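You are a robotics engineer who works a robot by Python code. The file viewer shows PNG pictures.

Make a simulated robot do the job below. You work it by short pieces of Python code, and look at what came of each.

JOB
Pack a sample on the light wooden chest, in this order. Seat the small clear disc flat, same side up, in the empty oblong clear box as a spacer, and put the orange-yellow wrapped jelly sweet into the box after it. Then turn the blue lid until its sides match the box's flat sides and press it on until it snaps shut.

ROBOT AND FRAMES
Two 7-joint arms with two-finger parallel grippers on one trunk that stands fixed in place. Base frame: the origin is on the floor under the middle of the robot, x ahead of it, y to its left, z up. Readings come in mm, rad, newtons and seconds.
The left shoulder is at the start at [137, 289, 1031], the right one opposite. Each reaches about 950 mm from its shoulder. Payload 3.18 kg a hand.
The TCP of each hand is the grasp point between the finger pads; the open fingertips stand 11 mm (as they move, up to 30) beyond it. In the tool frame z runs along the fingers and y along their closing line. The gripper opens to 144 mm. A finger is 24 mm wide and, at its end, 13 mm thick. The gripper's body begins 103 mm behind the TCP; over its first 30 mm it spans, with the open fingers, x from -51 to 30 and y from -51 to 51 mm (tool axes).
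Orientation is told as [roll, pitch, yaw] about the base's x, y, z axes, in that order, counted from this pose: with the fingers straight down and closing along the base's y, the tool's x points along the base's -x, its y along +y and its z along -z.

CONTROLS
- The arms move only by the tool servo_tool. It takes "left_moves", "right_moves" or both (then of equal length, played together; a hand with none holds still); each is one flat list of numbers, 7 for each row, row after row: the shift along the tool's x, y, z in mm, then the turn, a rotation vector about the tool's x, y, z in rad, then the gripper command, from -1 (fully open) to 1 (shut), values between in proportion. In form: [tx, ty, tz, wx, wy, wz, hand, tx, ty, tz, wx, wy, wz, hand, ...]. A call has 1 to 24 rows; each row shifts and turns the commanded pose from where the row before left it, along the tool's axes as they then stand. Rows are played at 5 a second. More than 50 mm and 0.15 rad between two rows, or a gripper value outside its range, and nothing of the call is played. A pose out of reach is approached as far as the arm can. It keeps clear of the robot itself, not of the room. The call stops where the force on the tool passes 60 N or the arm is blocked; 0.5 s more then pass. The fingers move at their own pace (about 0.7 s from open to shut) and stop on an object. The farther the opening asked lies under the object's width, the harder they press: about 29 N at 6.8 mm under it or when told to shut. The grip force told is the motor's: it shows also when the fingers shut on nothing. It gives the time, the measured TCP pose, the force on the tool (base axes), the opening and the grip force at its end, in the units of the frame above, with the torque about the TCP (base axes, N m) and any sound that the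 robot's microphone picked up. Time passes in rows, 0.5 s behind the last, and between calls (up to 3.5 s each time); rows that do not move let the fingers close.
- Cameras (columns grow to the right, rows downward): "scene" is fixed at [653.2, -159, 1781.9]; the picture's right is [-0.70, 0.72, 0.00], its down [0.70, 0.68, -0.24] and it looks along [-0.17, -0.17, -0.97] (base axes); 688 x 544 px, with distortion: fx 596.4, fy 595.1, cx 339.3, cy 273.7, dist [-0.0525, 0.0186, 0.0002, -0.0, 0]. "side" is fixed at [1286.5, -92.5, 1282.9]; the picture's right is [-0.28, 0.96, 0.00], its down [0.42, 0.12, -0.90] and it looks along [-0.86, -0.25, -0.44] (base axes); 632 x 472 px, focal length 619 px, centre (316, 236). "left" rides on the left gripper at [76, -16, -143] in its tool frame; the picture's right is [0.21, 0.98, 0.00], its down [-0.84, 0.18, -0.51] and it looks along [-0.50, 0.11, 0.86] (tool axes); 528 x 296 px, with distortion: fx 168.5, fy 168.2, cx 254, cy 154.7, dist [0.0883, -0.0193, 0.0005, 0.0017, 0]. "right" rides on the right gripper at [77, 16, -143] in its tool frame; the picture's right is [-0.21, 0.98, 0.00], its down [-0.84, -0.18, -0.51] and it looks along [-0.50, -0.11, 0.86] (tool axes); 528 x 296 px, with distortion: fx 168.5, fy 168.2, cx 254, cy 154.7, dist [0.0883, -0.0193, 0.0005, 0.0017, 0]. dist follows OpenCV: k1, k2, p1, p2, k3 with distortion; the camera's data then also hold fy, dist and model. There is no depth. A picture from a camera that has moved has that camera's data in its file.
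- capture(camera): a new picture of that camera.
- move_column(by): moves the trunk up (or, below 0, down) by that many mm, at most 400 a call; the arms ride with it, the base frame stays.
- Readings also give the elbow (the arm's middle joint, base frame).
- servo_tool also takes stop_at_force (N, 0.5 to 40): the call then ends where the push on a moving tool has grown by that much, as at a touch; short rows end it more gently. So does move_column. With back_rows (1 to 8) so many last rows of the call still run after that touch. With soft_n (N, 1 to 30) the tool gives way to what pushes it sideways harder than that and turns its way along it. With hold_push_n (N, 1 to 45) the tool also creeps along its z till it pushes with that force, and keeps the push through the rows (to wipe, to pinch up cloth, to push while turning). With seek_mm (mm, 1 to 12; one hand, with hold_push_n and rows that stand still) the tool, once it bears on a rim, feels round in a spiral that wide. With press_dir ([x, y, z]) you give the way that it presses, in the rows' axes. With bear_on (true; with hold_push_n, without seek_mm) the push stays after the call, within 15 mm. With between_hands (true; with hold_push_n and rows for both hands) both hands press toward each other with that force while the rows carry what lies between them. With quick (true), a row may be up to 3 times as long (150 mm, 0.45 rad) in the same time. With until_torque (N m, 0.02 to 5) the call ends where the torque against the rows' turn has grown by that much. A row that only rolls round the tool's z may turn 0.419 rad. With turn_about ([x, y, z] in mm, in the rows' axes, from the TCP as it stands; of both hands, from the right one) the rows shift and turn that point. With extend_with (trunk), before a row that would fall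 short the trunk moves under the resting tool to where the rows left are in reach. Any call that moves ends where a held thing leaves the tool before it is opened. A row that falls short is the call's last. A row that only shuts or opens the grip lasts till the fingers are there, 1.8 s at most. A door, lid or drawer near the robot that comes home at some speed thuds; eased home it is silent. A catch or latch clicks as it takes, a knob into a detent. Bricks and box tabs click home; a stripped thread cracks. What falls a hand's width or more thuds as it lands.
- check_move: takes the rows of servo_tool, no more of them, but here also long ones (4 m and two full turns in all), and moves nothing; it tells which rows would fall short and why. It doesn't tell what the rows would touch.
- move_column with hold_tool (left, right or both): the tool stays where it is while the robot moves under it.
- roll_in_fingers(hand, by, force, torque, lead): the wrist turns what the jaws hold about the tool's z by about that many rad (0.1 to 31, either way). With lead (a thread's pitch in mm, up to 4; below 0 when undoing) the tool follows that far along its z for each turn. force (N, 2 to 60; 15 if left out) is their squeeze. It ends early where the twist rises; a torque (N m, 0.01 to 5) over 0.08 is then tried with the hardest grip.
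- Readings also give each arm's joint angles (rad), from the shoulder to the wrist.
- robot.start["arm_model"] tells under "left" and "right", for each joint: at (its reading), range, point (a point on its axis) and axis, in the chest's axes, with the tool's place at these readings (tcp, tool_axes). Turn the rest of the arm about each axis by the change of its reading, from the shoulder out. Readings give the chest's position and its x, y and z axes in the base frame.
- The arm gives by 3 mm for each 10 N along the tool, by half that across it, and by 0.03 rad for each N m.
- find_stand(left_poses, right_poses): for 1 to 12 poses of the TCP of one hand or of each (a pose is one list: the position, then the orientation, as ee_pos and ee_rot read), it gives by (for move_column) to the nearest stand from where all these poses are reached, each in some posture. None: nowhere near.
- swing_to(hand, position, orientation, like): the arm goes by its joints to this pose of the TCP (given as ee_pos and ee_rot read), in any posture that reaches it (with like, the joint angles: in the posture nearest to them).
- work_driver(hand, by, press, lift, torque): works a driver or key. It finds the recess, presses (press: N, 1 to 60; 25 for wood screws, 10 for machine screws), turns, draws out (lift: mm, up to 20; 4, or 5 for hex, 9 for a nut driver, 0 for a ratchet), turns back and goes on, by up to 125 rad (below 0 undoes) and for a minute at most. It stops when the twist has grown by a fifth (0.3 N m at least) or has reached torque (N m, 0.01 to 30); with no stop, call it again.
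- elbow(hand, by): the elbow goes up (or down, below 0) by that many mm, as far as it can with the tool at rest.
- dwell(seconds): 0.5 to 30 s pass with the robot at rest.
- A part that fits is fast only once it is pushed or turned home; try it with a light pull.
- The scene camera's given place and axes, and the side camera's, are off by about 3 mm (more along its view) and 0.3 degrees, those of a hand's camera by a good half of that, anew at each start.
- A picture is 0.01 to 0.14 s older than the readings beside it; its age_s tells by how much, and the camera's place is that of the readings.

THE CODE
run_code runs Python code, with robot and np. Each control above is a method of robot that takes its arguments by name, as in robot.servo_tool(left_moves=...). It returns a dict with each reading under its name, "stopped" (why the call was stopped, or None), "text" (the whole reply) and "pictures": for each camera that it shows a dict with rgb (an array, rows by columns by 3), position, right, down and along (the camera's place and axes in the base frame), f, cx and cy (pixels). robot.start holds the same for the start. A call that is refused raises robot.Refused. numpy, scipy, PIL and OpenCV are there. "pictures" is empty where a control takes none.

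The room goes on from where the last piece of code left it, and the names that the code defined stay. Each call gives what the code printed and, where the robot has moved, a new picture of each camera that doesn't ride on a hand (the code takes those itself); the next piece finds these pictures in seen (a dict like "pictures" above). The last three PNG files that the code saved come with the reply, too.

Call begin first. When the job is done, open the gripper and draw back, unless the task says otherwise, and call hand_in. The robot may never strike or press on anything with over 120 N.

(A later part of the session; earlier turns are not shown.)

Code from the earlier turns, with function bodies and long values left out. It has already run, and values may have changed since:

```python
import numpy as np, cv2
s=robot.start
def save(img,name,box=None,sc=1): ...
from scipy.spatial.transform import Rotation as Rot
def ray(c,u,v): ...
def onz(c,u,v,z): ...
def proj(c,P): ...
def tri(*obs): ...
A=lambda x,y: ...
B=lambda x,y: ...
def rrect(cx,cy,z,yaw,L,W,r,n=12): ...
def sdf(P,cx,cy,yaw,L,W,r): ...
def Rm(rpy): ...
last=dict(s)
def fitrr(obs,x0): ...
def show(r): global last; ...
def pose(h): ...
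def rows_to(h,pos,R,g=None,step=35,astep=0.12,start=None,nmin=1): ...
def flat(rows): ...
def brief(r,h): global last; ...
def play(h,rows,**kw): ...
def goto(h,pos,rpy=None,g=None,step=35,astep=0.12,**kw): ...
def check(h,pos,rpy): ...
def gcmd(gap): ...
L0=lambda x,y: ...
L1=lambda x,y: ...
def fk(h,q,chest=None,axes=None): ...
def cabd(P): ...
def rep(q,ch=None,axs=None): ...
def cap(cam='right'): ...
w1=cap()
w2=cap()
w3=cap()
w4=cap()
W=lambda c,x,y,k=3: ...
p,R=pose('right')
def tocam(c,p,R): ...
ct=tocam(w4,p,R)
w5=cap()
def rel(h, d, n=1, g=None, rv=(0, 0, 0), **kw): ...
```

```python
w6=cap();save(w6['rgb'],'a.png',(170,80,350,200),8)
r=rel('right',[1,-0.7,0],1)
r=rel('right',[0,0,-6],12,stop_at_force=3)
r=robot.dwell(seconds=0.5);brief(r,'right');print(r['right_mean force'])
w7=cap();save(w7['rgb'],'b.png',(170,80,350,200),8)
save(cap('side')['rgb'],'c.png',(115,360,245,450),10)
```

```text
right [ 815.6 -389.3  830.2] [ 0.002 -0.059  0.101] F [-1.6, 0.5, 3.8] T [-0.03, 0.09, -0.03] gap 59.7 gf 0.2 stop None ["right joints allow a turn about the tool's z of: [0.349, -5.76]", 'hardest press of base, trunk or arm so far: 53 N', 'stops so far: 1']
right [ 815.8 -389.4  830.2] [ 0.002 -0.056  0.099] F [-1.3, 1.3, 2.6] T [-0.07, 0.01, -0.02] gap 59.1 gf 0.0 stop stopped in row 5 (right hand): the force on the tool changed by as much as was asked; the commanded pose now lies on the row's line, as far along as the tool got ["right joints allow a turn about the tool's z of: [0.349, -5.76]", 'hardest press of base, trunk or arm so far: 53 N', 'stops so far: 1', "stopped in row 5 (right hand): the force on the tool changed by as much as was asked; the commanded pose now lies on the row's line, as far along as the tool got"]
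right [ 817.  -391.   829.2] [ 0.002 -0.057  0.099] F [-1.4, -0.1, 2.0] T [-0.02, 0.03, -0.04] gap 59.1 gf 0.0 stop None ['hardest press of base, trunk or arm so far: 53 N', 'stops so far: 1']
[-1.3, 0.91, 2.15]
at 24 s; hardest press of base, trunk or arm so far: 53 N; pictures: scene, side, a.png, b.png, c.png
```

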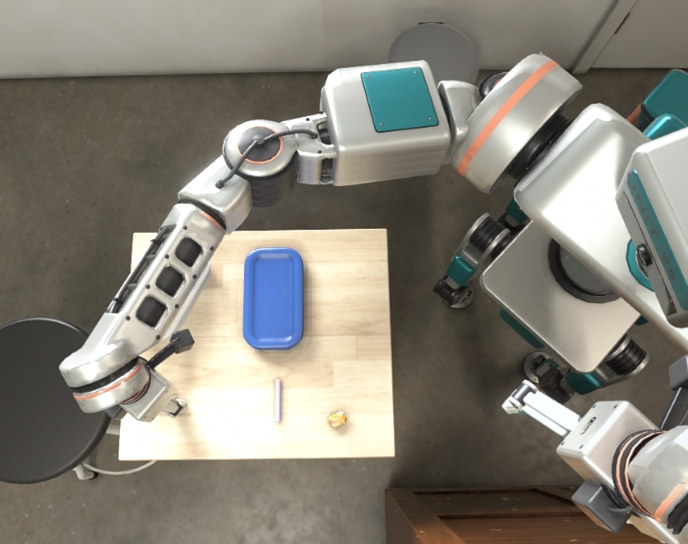

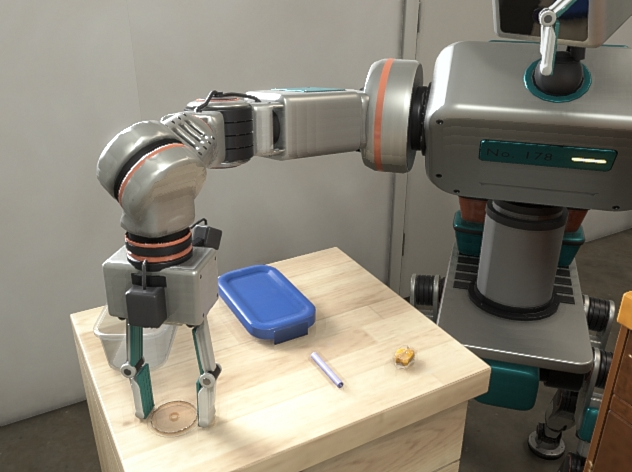

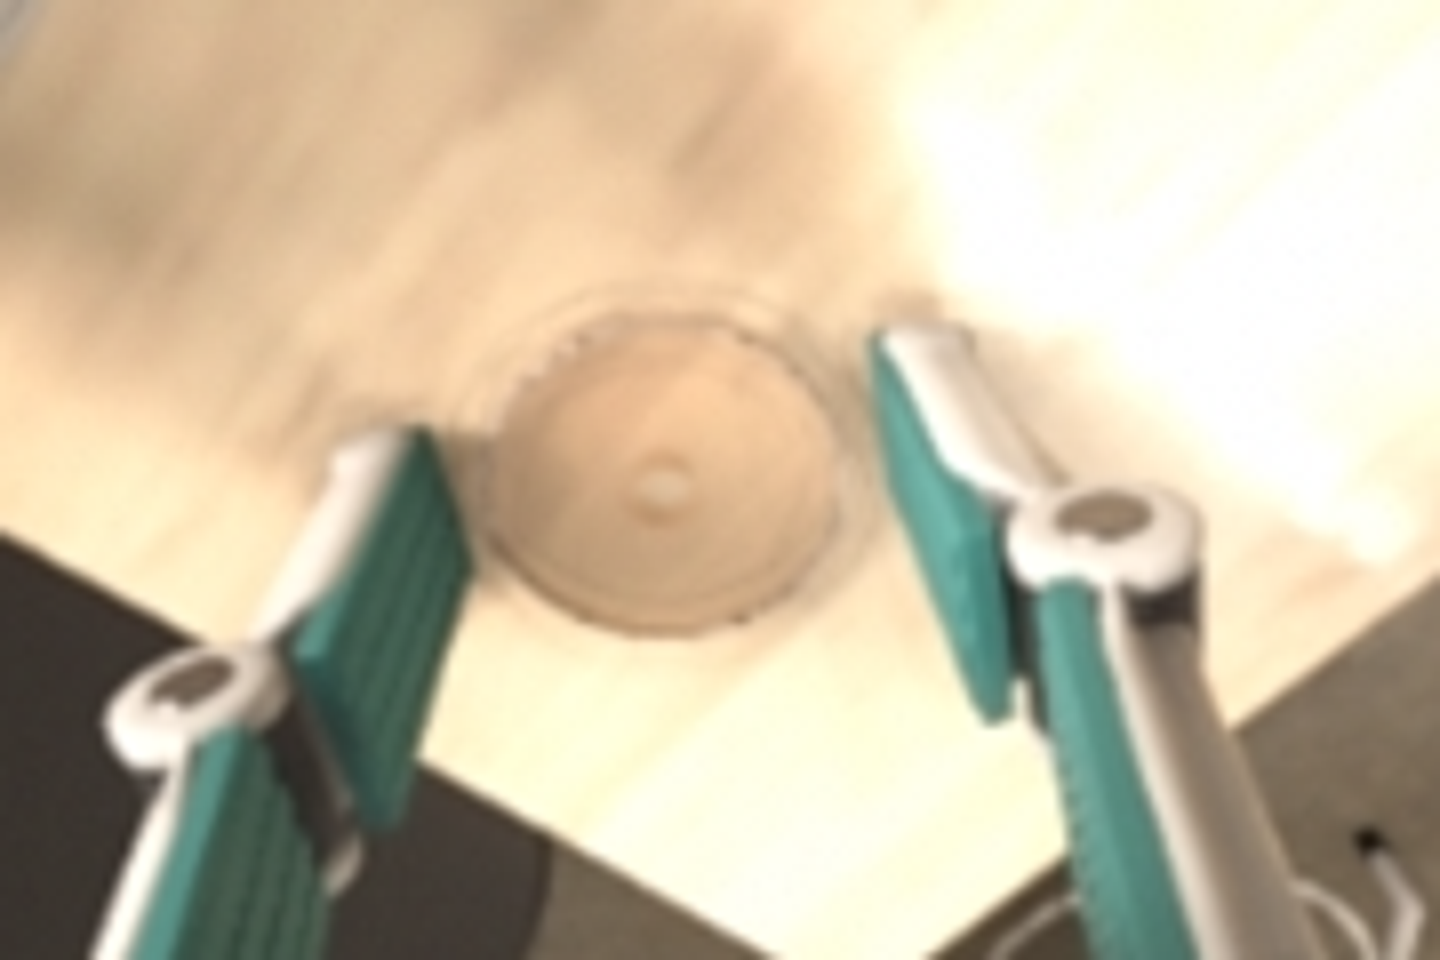

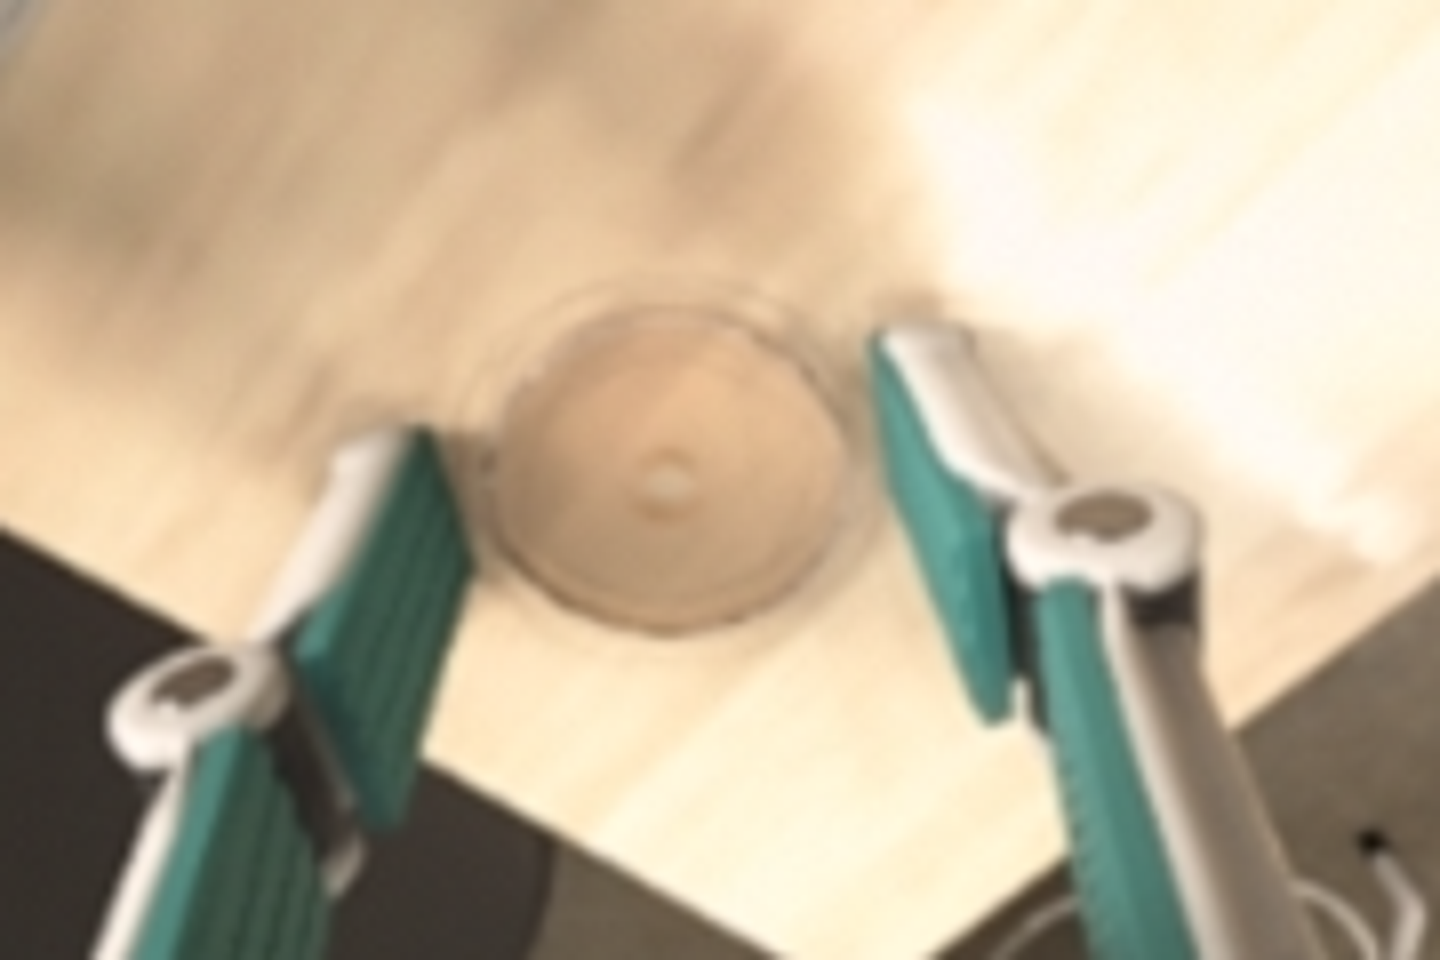

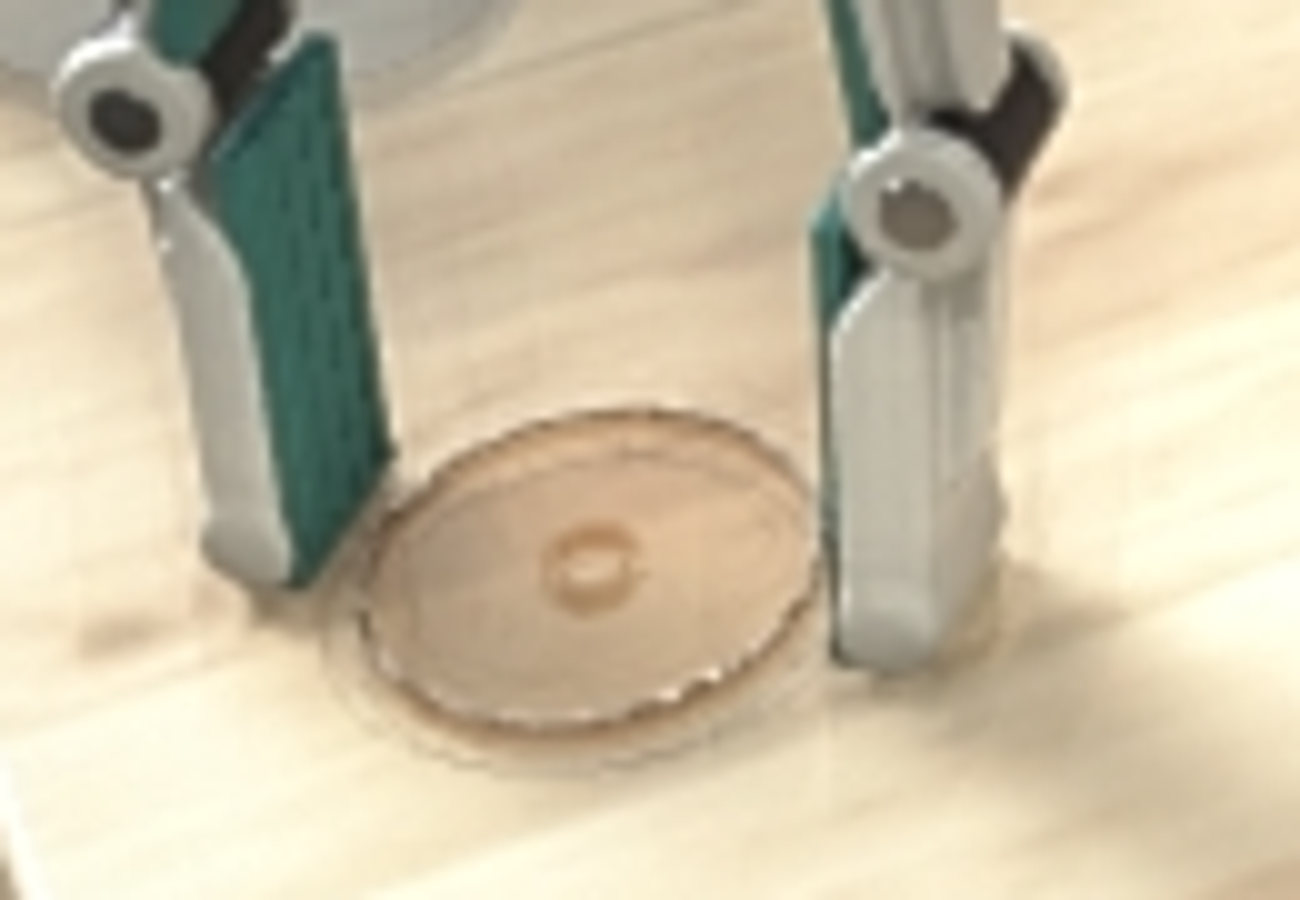

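```python
rel('right',[0,0,1.6],1)
rel('right',[2.2,0,0],1)
play('right',[[0,0,0,0,0,0,gcmd(g)] for g in (55,52,49,46,43.5,43.5,43.5)])
w8=cap();save(w8['rgb'],'b.png',(170,80,350,200),8)
save(cap('side')['rgb'],'c.png',(115,360,245,450),10)
```

```text
right [ 817.3 -390.8  831.1] [ 0.001 -0.06   0.102] F [-1.0, -0.8, 1.2] T [-0.03, -0.01, -0.01] gap 59.6 gf 0.0 stop None ["right joints allow a turn about the tool's z of: [0.349, -5.76]", 'hardest press of base, trunk or arm so far: 53 N', 'stops so far: 1']
right [ 819.3 -390.4  831.9] [ 0.001 -0.06   0.102] F [0.4, 0.8, -0.5] T [0.01, 0.02, 0.02] gap 59.6 gf 0.0 stop None ["right joints allow a turn about the tool's z of: [0.349, -5.76]", 'hardest press of base, trunk or arm so far: 53 N', 'stops so far: 1']
right [ 819.4 -390.4  831.6] [ 0.    -0.06   0.103] F [0.8, -0.6, 0.2] T [0.0, 0.0, -0.01] gap 52.2 gf 27.9 stop None ["right joints allow a turn about the tool's z of: [0.349, -5.76]", 'hardest press of base, trunk or arm so far: 53 N', 'stops so far: 1']
at 27 s; hardest press of base, trunk or arm so far: 53 N; pictures: scene, side, b.png, c.png
```

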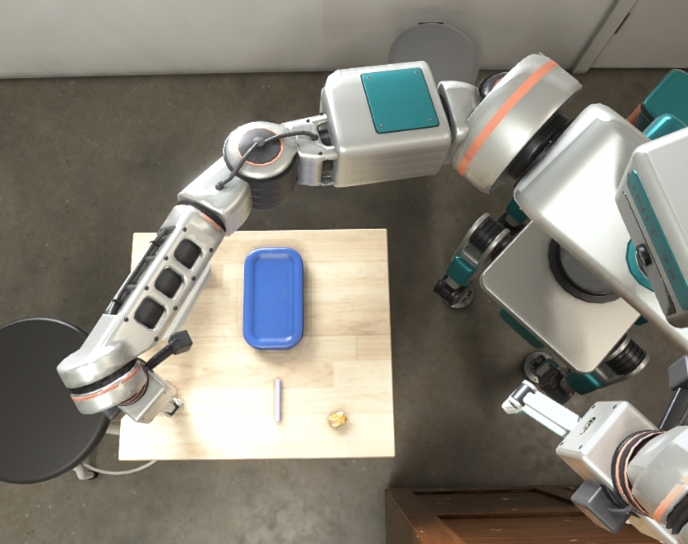

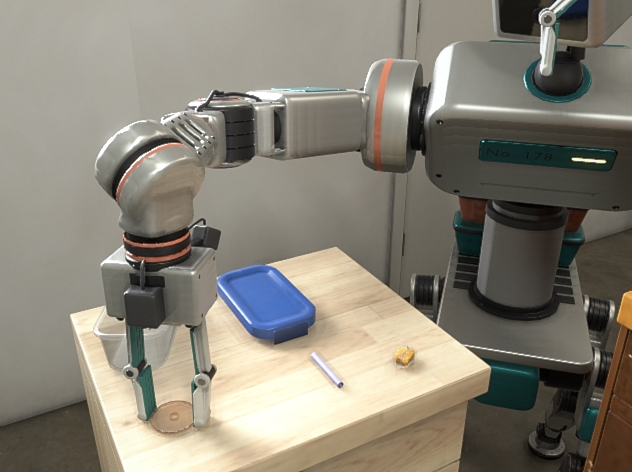

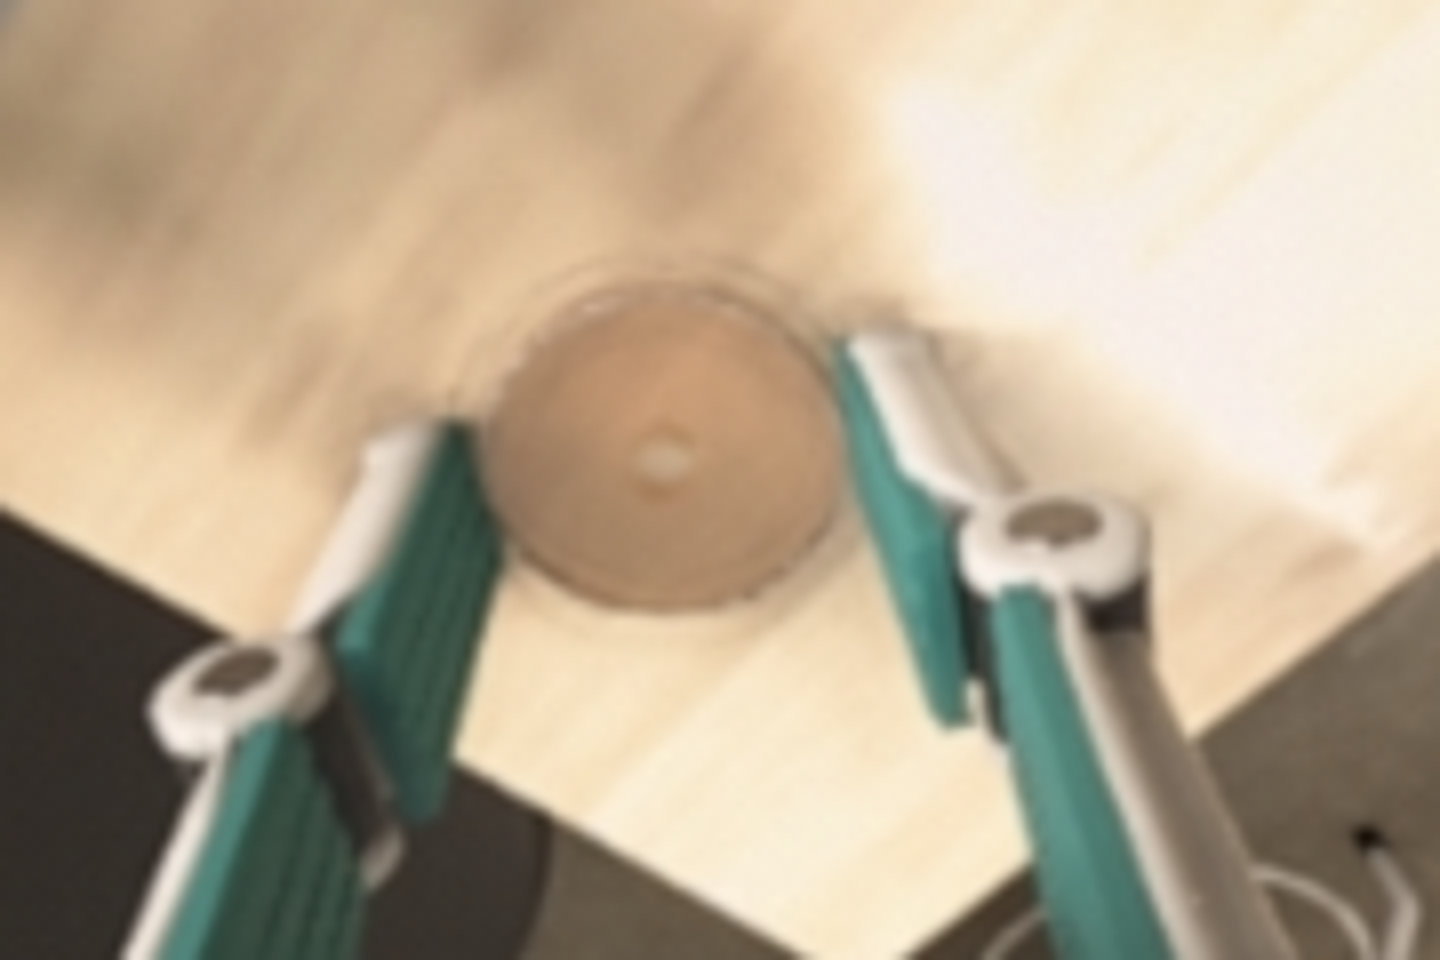

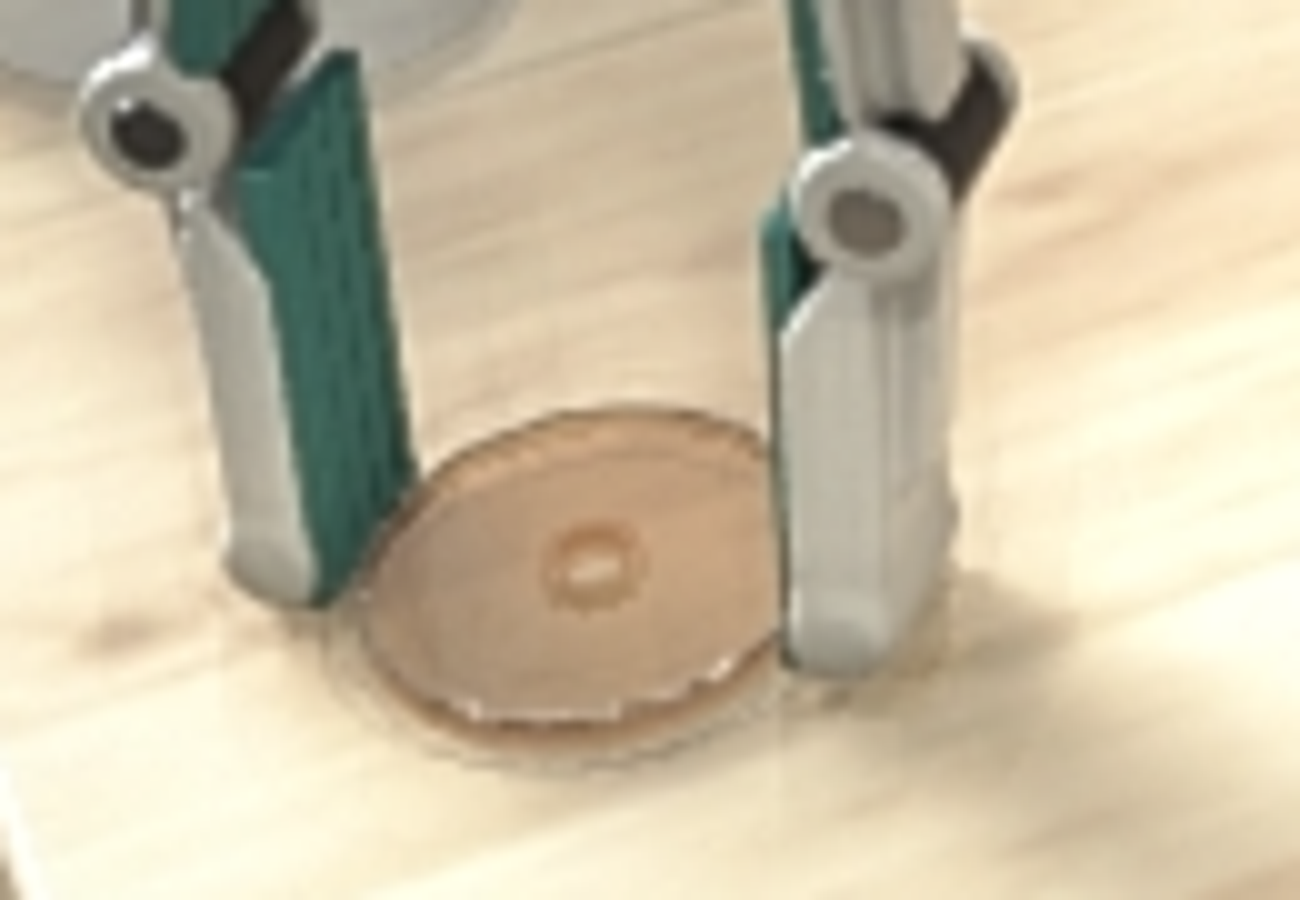

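```python
grasp_disc=pose('right')
rel('right',[-2,0,10],4)
rel('right',[-12,0,25],4)
w9=cap();save(w9['rgb'],'b.png',(170,80,350,200),8)
save(cap('side')['rgb'],'c.png',(115,330,245,450),8)
```

```text
right [ 817.7 -390.7  842. ] [ 0.    -0.06   0.103] F [-1.0, 0.0, 0.5] T [0.02, 0.02, 0.0] gap 52.2 gf 28.2 stop None ["right joints allow a turn about the tool's z of: [0.349, -5.76]", 'hardest press of base, trunk or arm so far: 53 N', 'stops so far: 1']
right [ 805.8 -390.2  865.9] [ 0.002 -0.061  0.103] F [0.5, -0.1, -0.2] T [0.02, -0.01, -0.03] gap 52.2 gf 29.2 stop None ["right joints allow a turn about the tool's z of: [0.349, -5.76]", 'hardest press of base, trunk or arm so far: 53 N', 'stops so far: 1']
at 30 s; hardest press of base, trunk or arm so far: 53 N; pictures: scene, side, b.png, c.png
```

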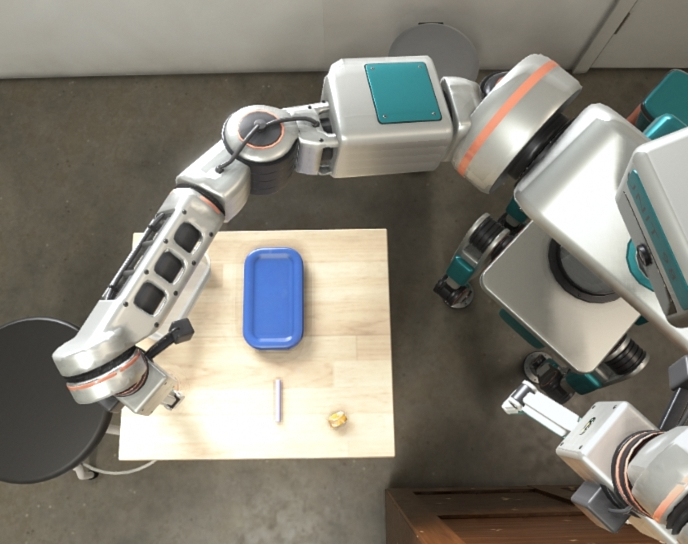

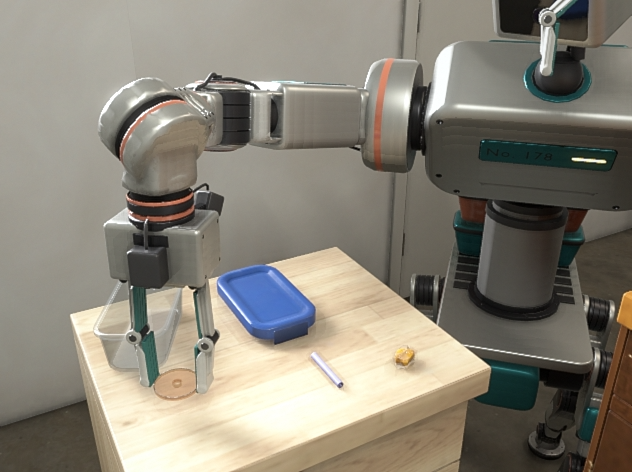

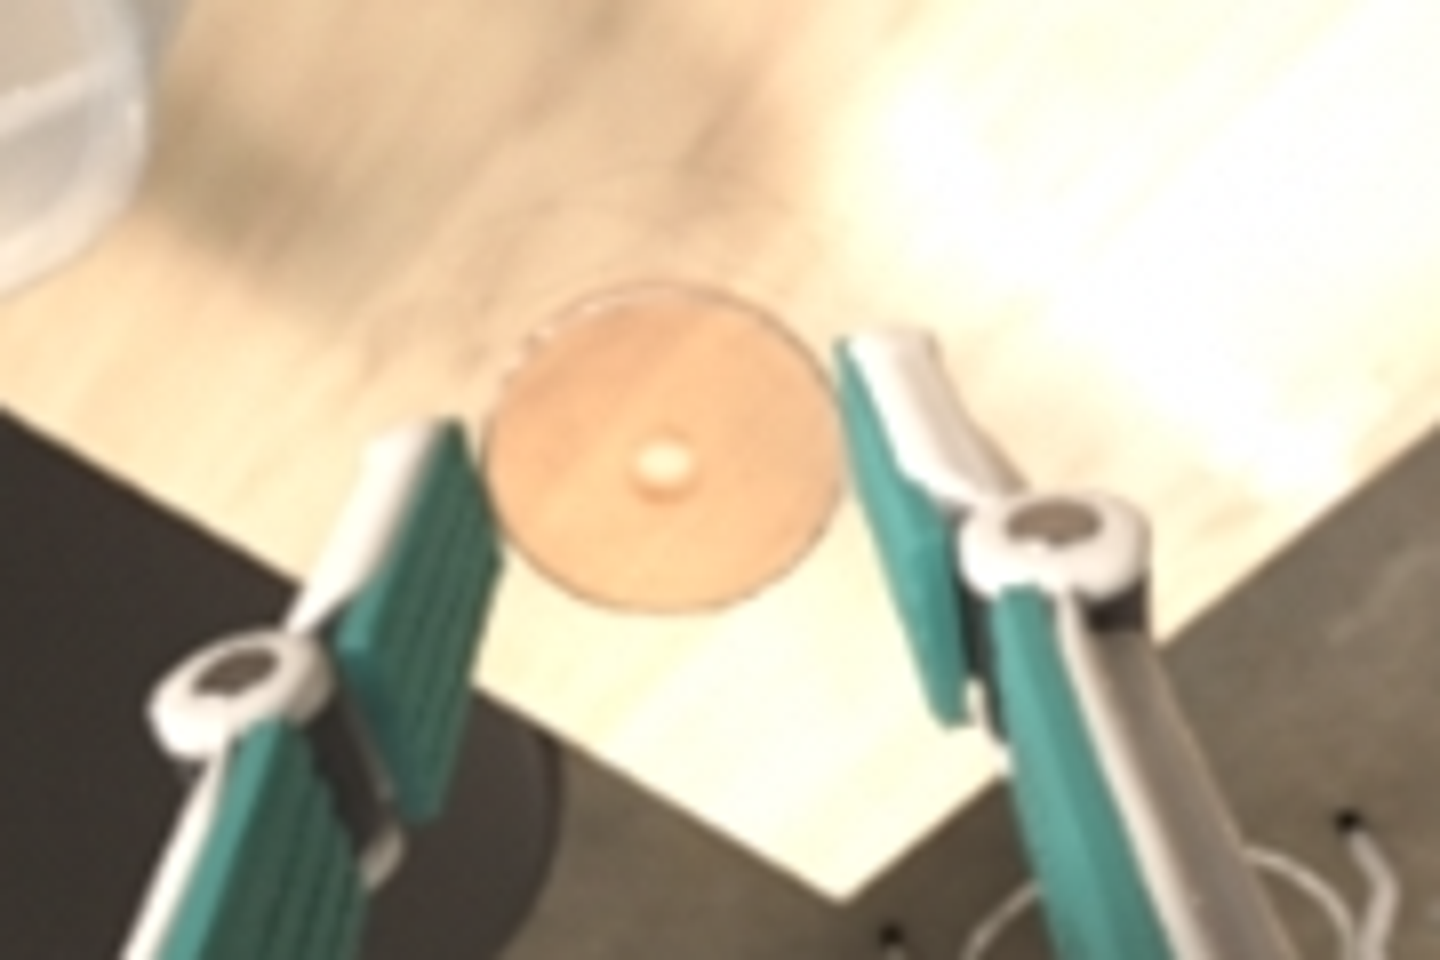

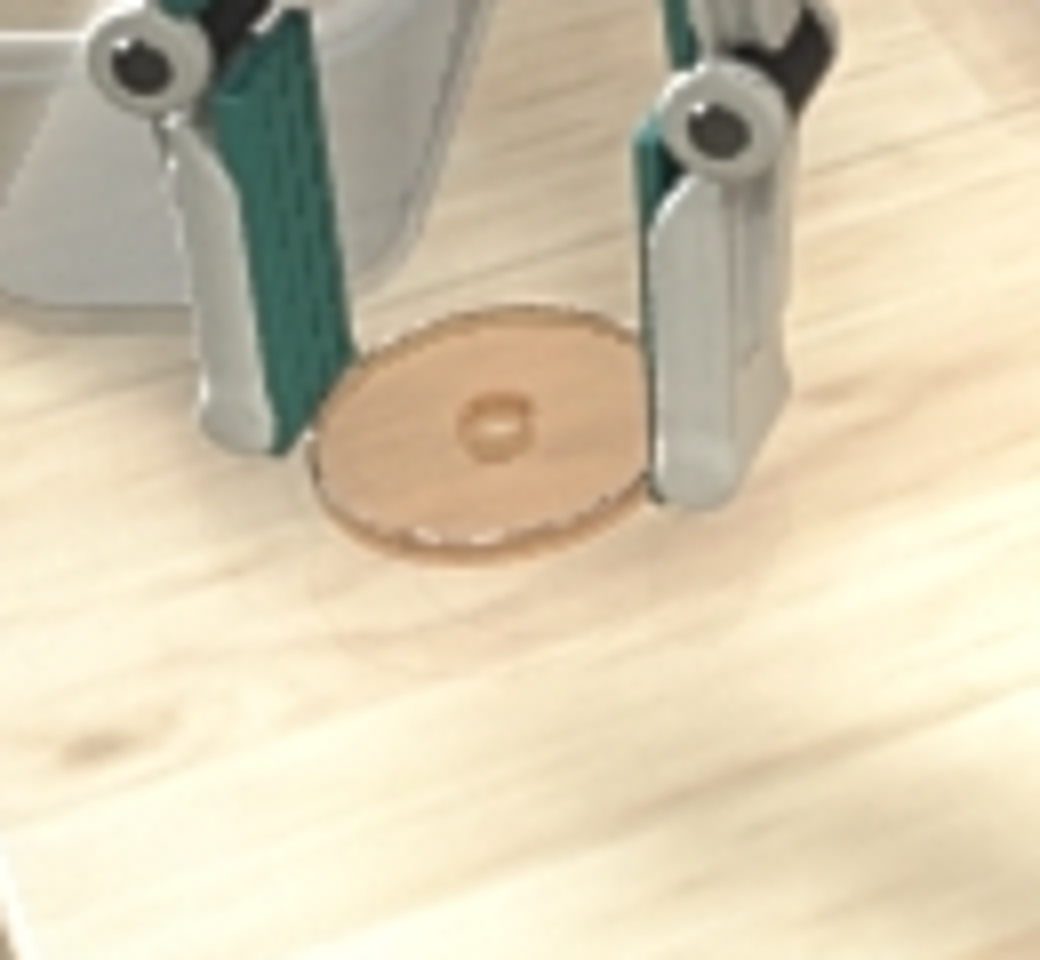

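```python
goto('right',[780,-375,925],[0,-0.06,0.103],step=12)
obs=[W(w2,*p) for p in [(765,86),(700,101),(630,122),(600,153),(594,185),(625,290),(660,395),(685,468),(705,490),(735,497),(790,488),(835,477),(858,455),(862,420),(850,290),(833,160),(820,115),(795,92)]]+\
    [W(w3,*p) for p in [(549,0),(615,140),(678,280),(680,315),(655,345),(560,388),(525,386),(490,368),(410,282),(300,145),(187,0)]]+\
    [W(w1,*p) for p in [(610,404),(545,436),(745,600),(742,627),(670,664),(635,660),(540,578)]]
print(fitrr(obs,[698,-494,863,0.3,165,95,25]))
obs=[W(w2,*p) for p in [(765,133),(700,148),(665,170),(657,205),(690,320),(715,410),(738,430),(790,421),(820,408),(826,380),(813,270),(800,175),(788,143)]]+\
    [W(w3,*p) for p in [(356,15),(470,180),(545,295),(575,320),(620,303),(660,280)]]
print(fitrr(obs,[698,-494,805,0.3,135,65,15]))
check('right',[697,-496,925],[0,-0.06,1.866])
```

```text
right [ 780.  -374.8  924.8] [ 0.001 -0.059  0.101] F [0.3, 0.0, -0.2] T [0.02, -0.01, -0.04] gap 52.2 gf 28.0 stop None ["right joints allow a turn about the tool's z of: [0.524, -5.76]", 'hardest press of base, trunk or arm so far: 53 N', 'stops so far: 1']
(array([ 6.92982e+02, -4.99563e+02,  8.56799e+02,  2.66000e-01,
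        1.61796e+02,  9.14190e+01,  2.45920e+01]), array([-1.4, -1.2, -2.2, -1.6, -0.9, -0.7, -1.2, -1.7,  0.2,  1.6,  1.3,
        0.3, -0.2, -0.2, -0.3, -2.5, -2.1, -1.8,  1. ,  0.8, -0.4, -0.7,
       -2.2, -0.3, -1.5, -1.5,  1.6,  1.3,  0.6, 11.4,  0.8, -2. , -1.8,
        3.2,  0.2,  4.1]))
(array([ 6.92856e+02, -4.98162e+02,  8.05418e+02,  2.74000e-01,
        1.37673e+02,  6.51700e+01,  1.63850e+01]), array([ 0.3,  0.1, -1. ,  1.6,  0.8,  0.5,  1.7,  0.5, -0.3, -0.2,  0.5,
        0.1,  0.6, -0.3, -1.7, -1.2,  0.6, -1. , -1.6]))
every row is in reach
at 32 s; hardest press of base, trunk or arm so far: 53 N; pictures: scene, side
```

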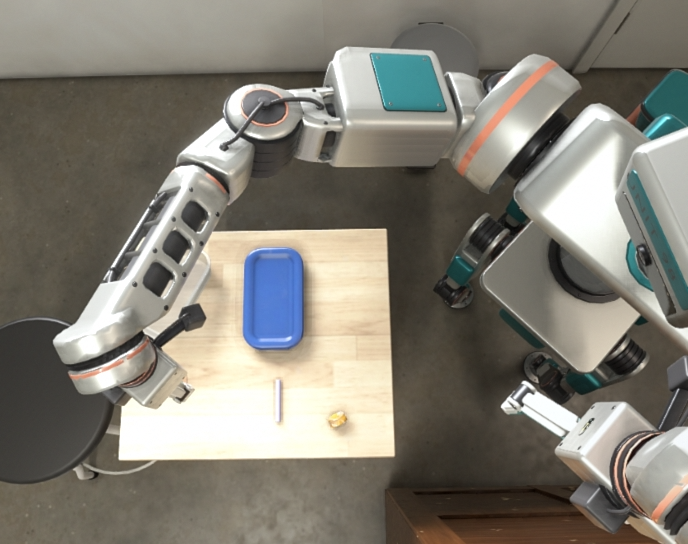

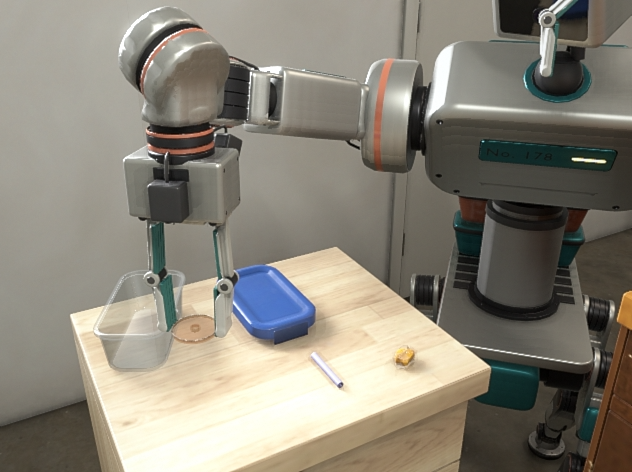

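```python
views=[w1,w2,w3,w4]
goto('right',[715,-470,930],[0,-0.06,0.9],step=15,astep=0.1)
v=cap();views.append(v);save(v['rgb'],'a.png',None,3)
goto('right',[696,-497,925],[0,-0.06,1.845],step=15,astep=0.1)
v=cap();views.append(v);save(v['rgb'],'b.png',None,3)
print(last['right_elbow'])
```

```text
right [ 714.5 -470.3  929.9] [ 0.002 -0.056  0.895] F [0.2, -0.5, -0.8] T [-0.01, 0.02, 0.03] gap 52.2 gf 28.7 stop None ["right joints allow a turn about the tool's z of: [1.571, -4.887]", 'hardest press of base, trunk or arm so far: 53 N', 'stops so far: 1']
right [ 696.1 -496.9  925.2] [-1.000e-03 -6.200e-02  1.842e+00] F [0.0, -0.6, -0.2] T [0.0, 0.03, -0.03] gap 52.2 gf 28.5 stop None ["right joints allow a turn about the tool's z of: [2.618, -3.84]", 'hardest press of base, trunk or arm so far: 53 N', 'stops so far: 1']
[377.1, -565.3, 1095.3]
at 37 s; hardest press of base, trunk or arm so far: 53 N; pictures: scene, side, a.png, b.png
```

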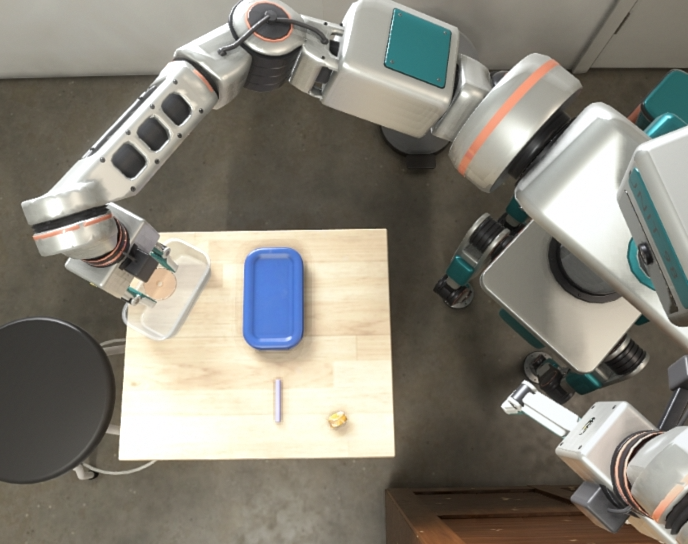

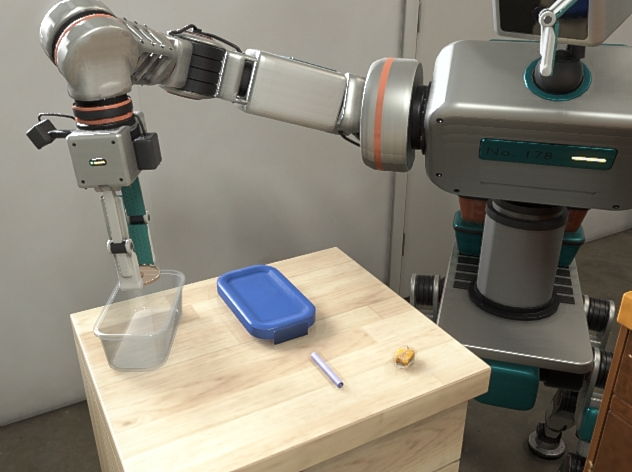

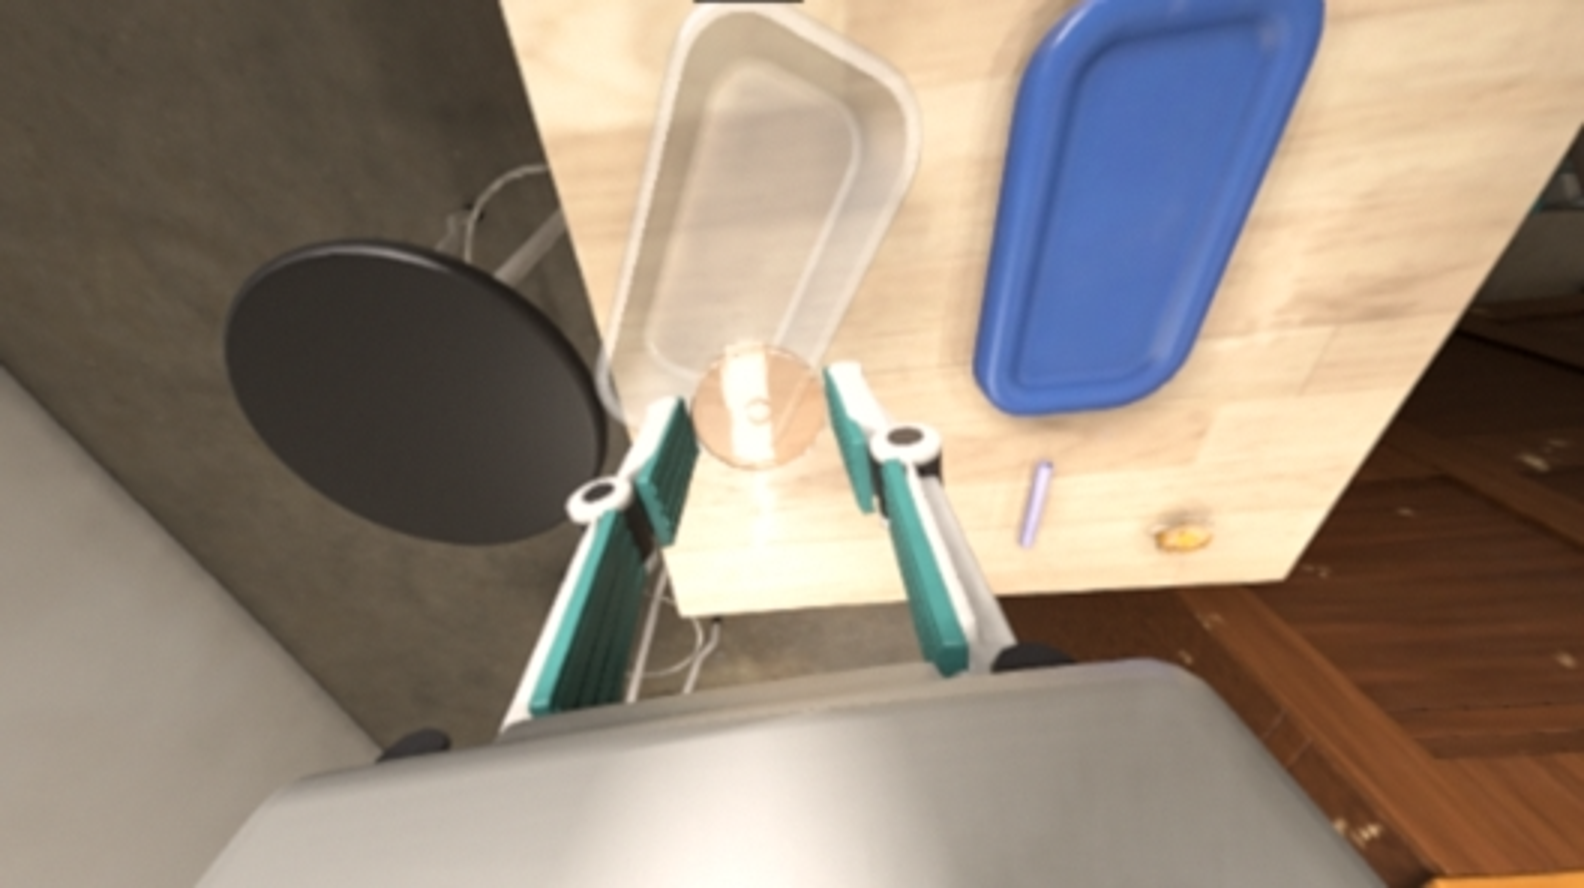

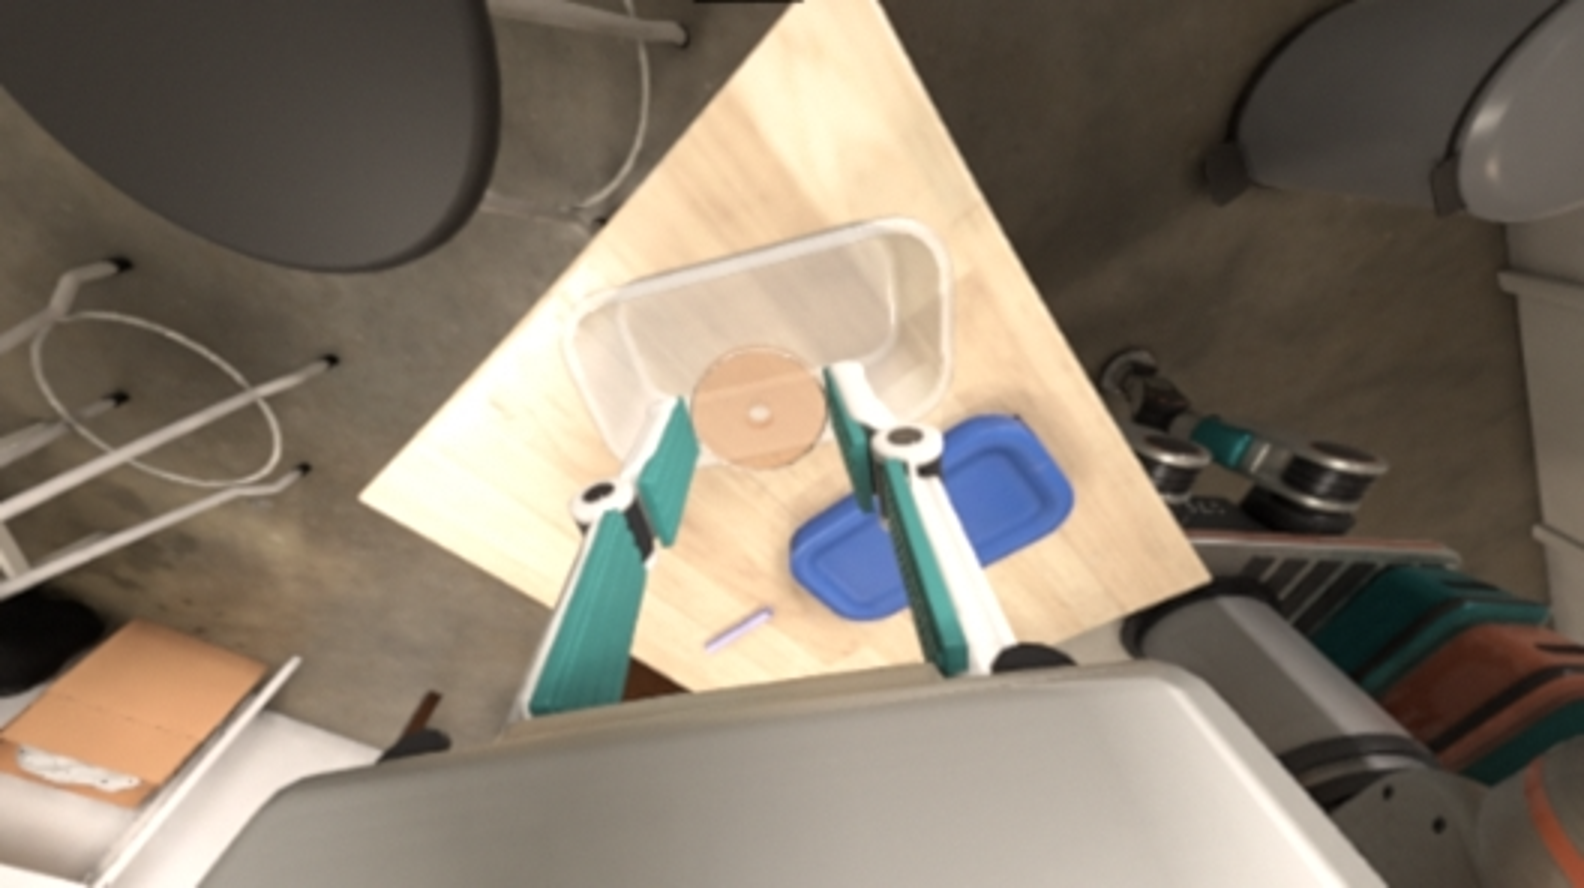

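```python
v5,v6=views[4],views[5]
def adj(c,d):
    M=np.array([c['right'],c['down'],c['along']],float).T
    U,_,Vt=np.linalg.svd(M);M=U@Vt
    e=dict(c);e['position']=np.array(c['position'])+M@d[:3]
    M2=M@Rot.from_rotvec(d[3:6]).as_matrix()
    e['right'],e['down'],e['along']=M2.T
    return e
# nominal hand camera in tool frame, from the start reading
Rs=Rm(s['right_ee_rot']);ctool=tocam(s['pictures']['right'],np.array(s['right_ee_pos']),Rs)
print({k:np.round(ctool[k],4) for k in('position','right','down','along')})
pn,Rn=pose('right');ct6=tocam(v6,pn,Rn);print({k:np.round(ct6[k],4) for k in('position','right','down','along')})
```

```text
{'position': array([  76.529,   14.447, -142.1  ]), 'right': array([-2.066e-01,  9.784e-01, -2.000e-04]), 'down': array([-0.8432, -0.1782, -0.5072]), 'along': array([-0.4963, -0.1046,  0.8618])}
{'position': array([  77.2583,   18.6117, -145.4851]), 'right': array([-0.2068,  0.9784, -0.0014]), 'down': array([-0.8428, -0.1787, -0.5076]), 'along': array([-0.4968, -0.1039,  0.8616])}
at 37 s; hardest press of base, trunk or arm so far: 53 N; pictures: none, as the robot has not moved
```

```python
for i in range(4):
    r=robot.dwell(seconds=0.5);last.update({k:v for k,v in r.items() if k!='pictures'})
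    v=cap();pn,Rn=pose('right')
    print(pn,r['right_ee_rot'],v['position'],np.round(tocam(v,pn,Rn)['position'],1),fk('right',r['right_joint angles'])[2].round(1),r['chest position'])
print(v6['position'])
```

```text
[ 696.2 -497.   925.4] [0.0, -0.06, 1.844] [ 701.1 -584.9 1065.8] [  77.4   19.  -145.3] [ 694.8 -497.3  926.9] [148.4, -0.1, 995.1]
[ 696.2 -497.   925.4] [0.0, -0.06, 1.844] [ 701.  -584.9 1065.8] [  77.4   19.1 -145.3] [ 694.8 -497.3  926.9] [148.4, -0.1, 995.1]
[ 696.2 -497.   925.4] [0.0, -0.06, 1.844] [ 701.  -584.9 1065.8] [  77.4   19.1 -145.3] [ 694.8 -497.3  926.9] [148.4, -0.1, 995.1]
[ 696.2 -497.   925.4] [0.0, -0.06, 1.844] [ 701.  -584.9 1065.8] [  77.4   19.1 -145.3] [ 694.8 -497.3  926.9] [148.4, -0.1, 995.1]
[ 701.1 -584.9 1065.6]
at 39 s; hardest press of base, trunk or arm so far: 53 N; pictures: scene, side
```

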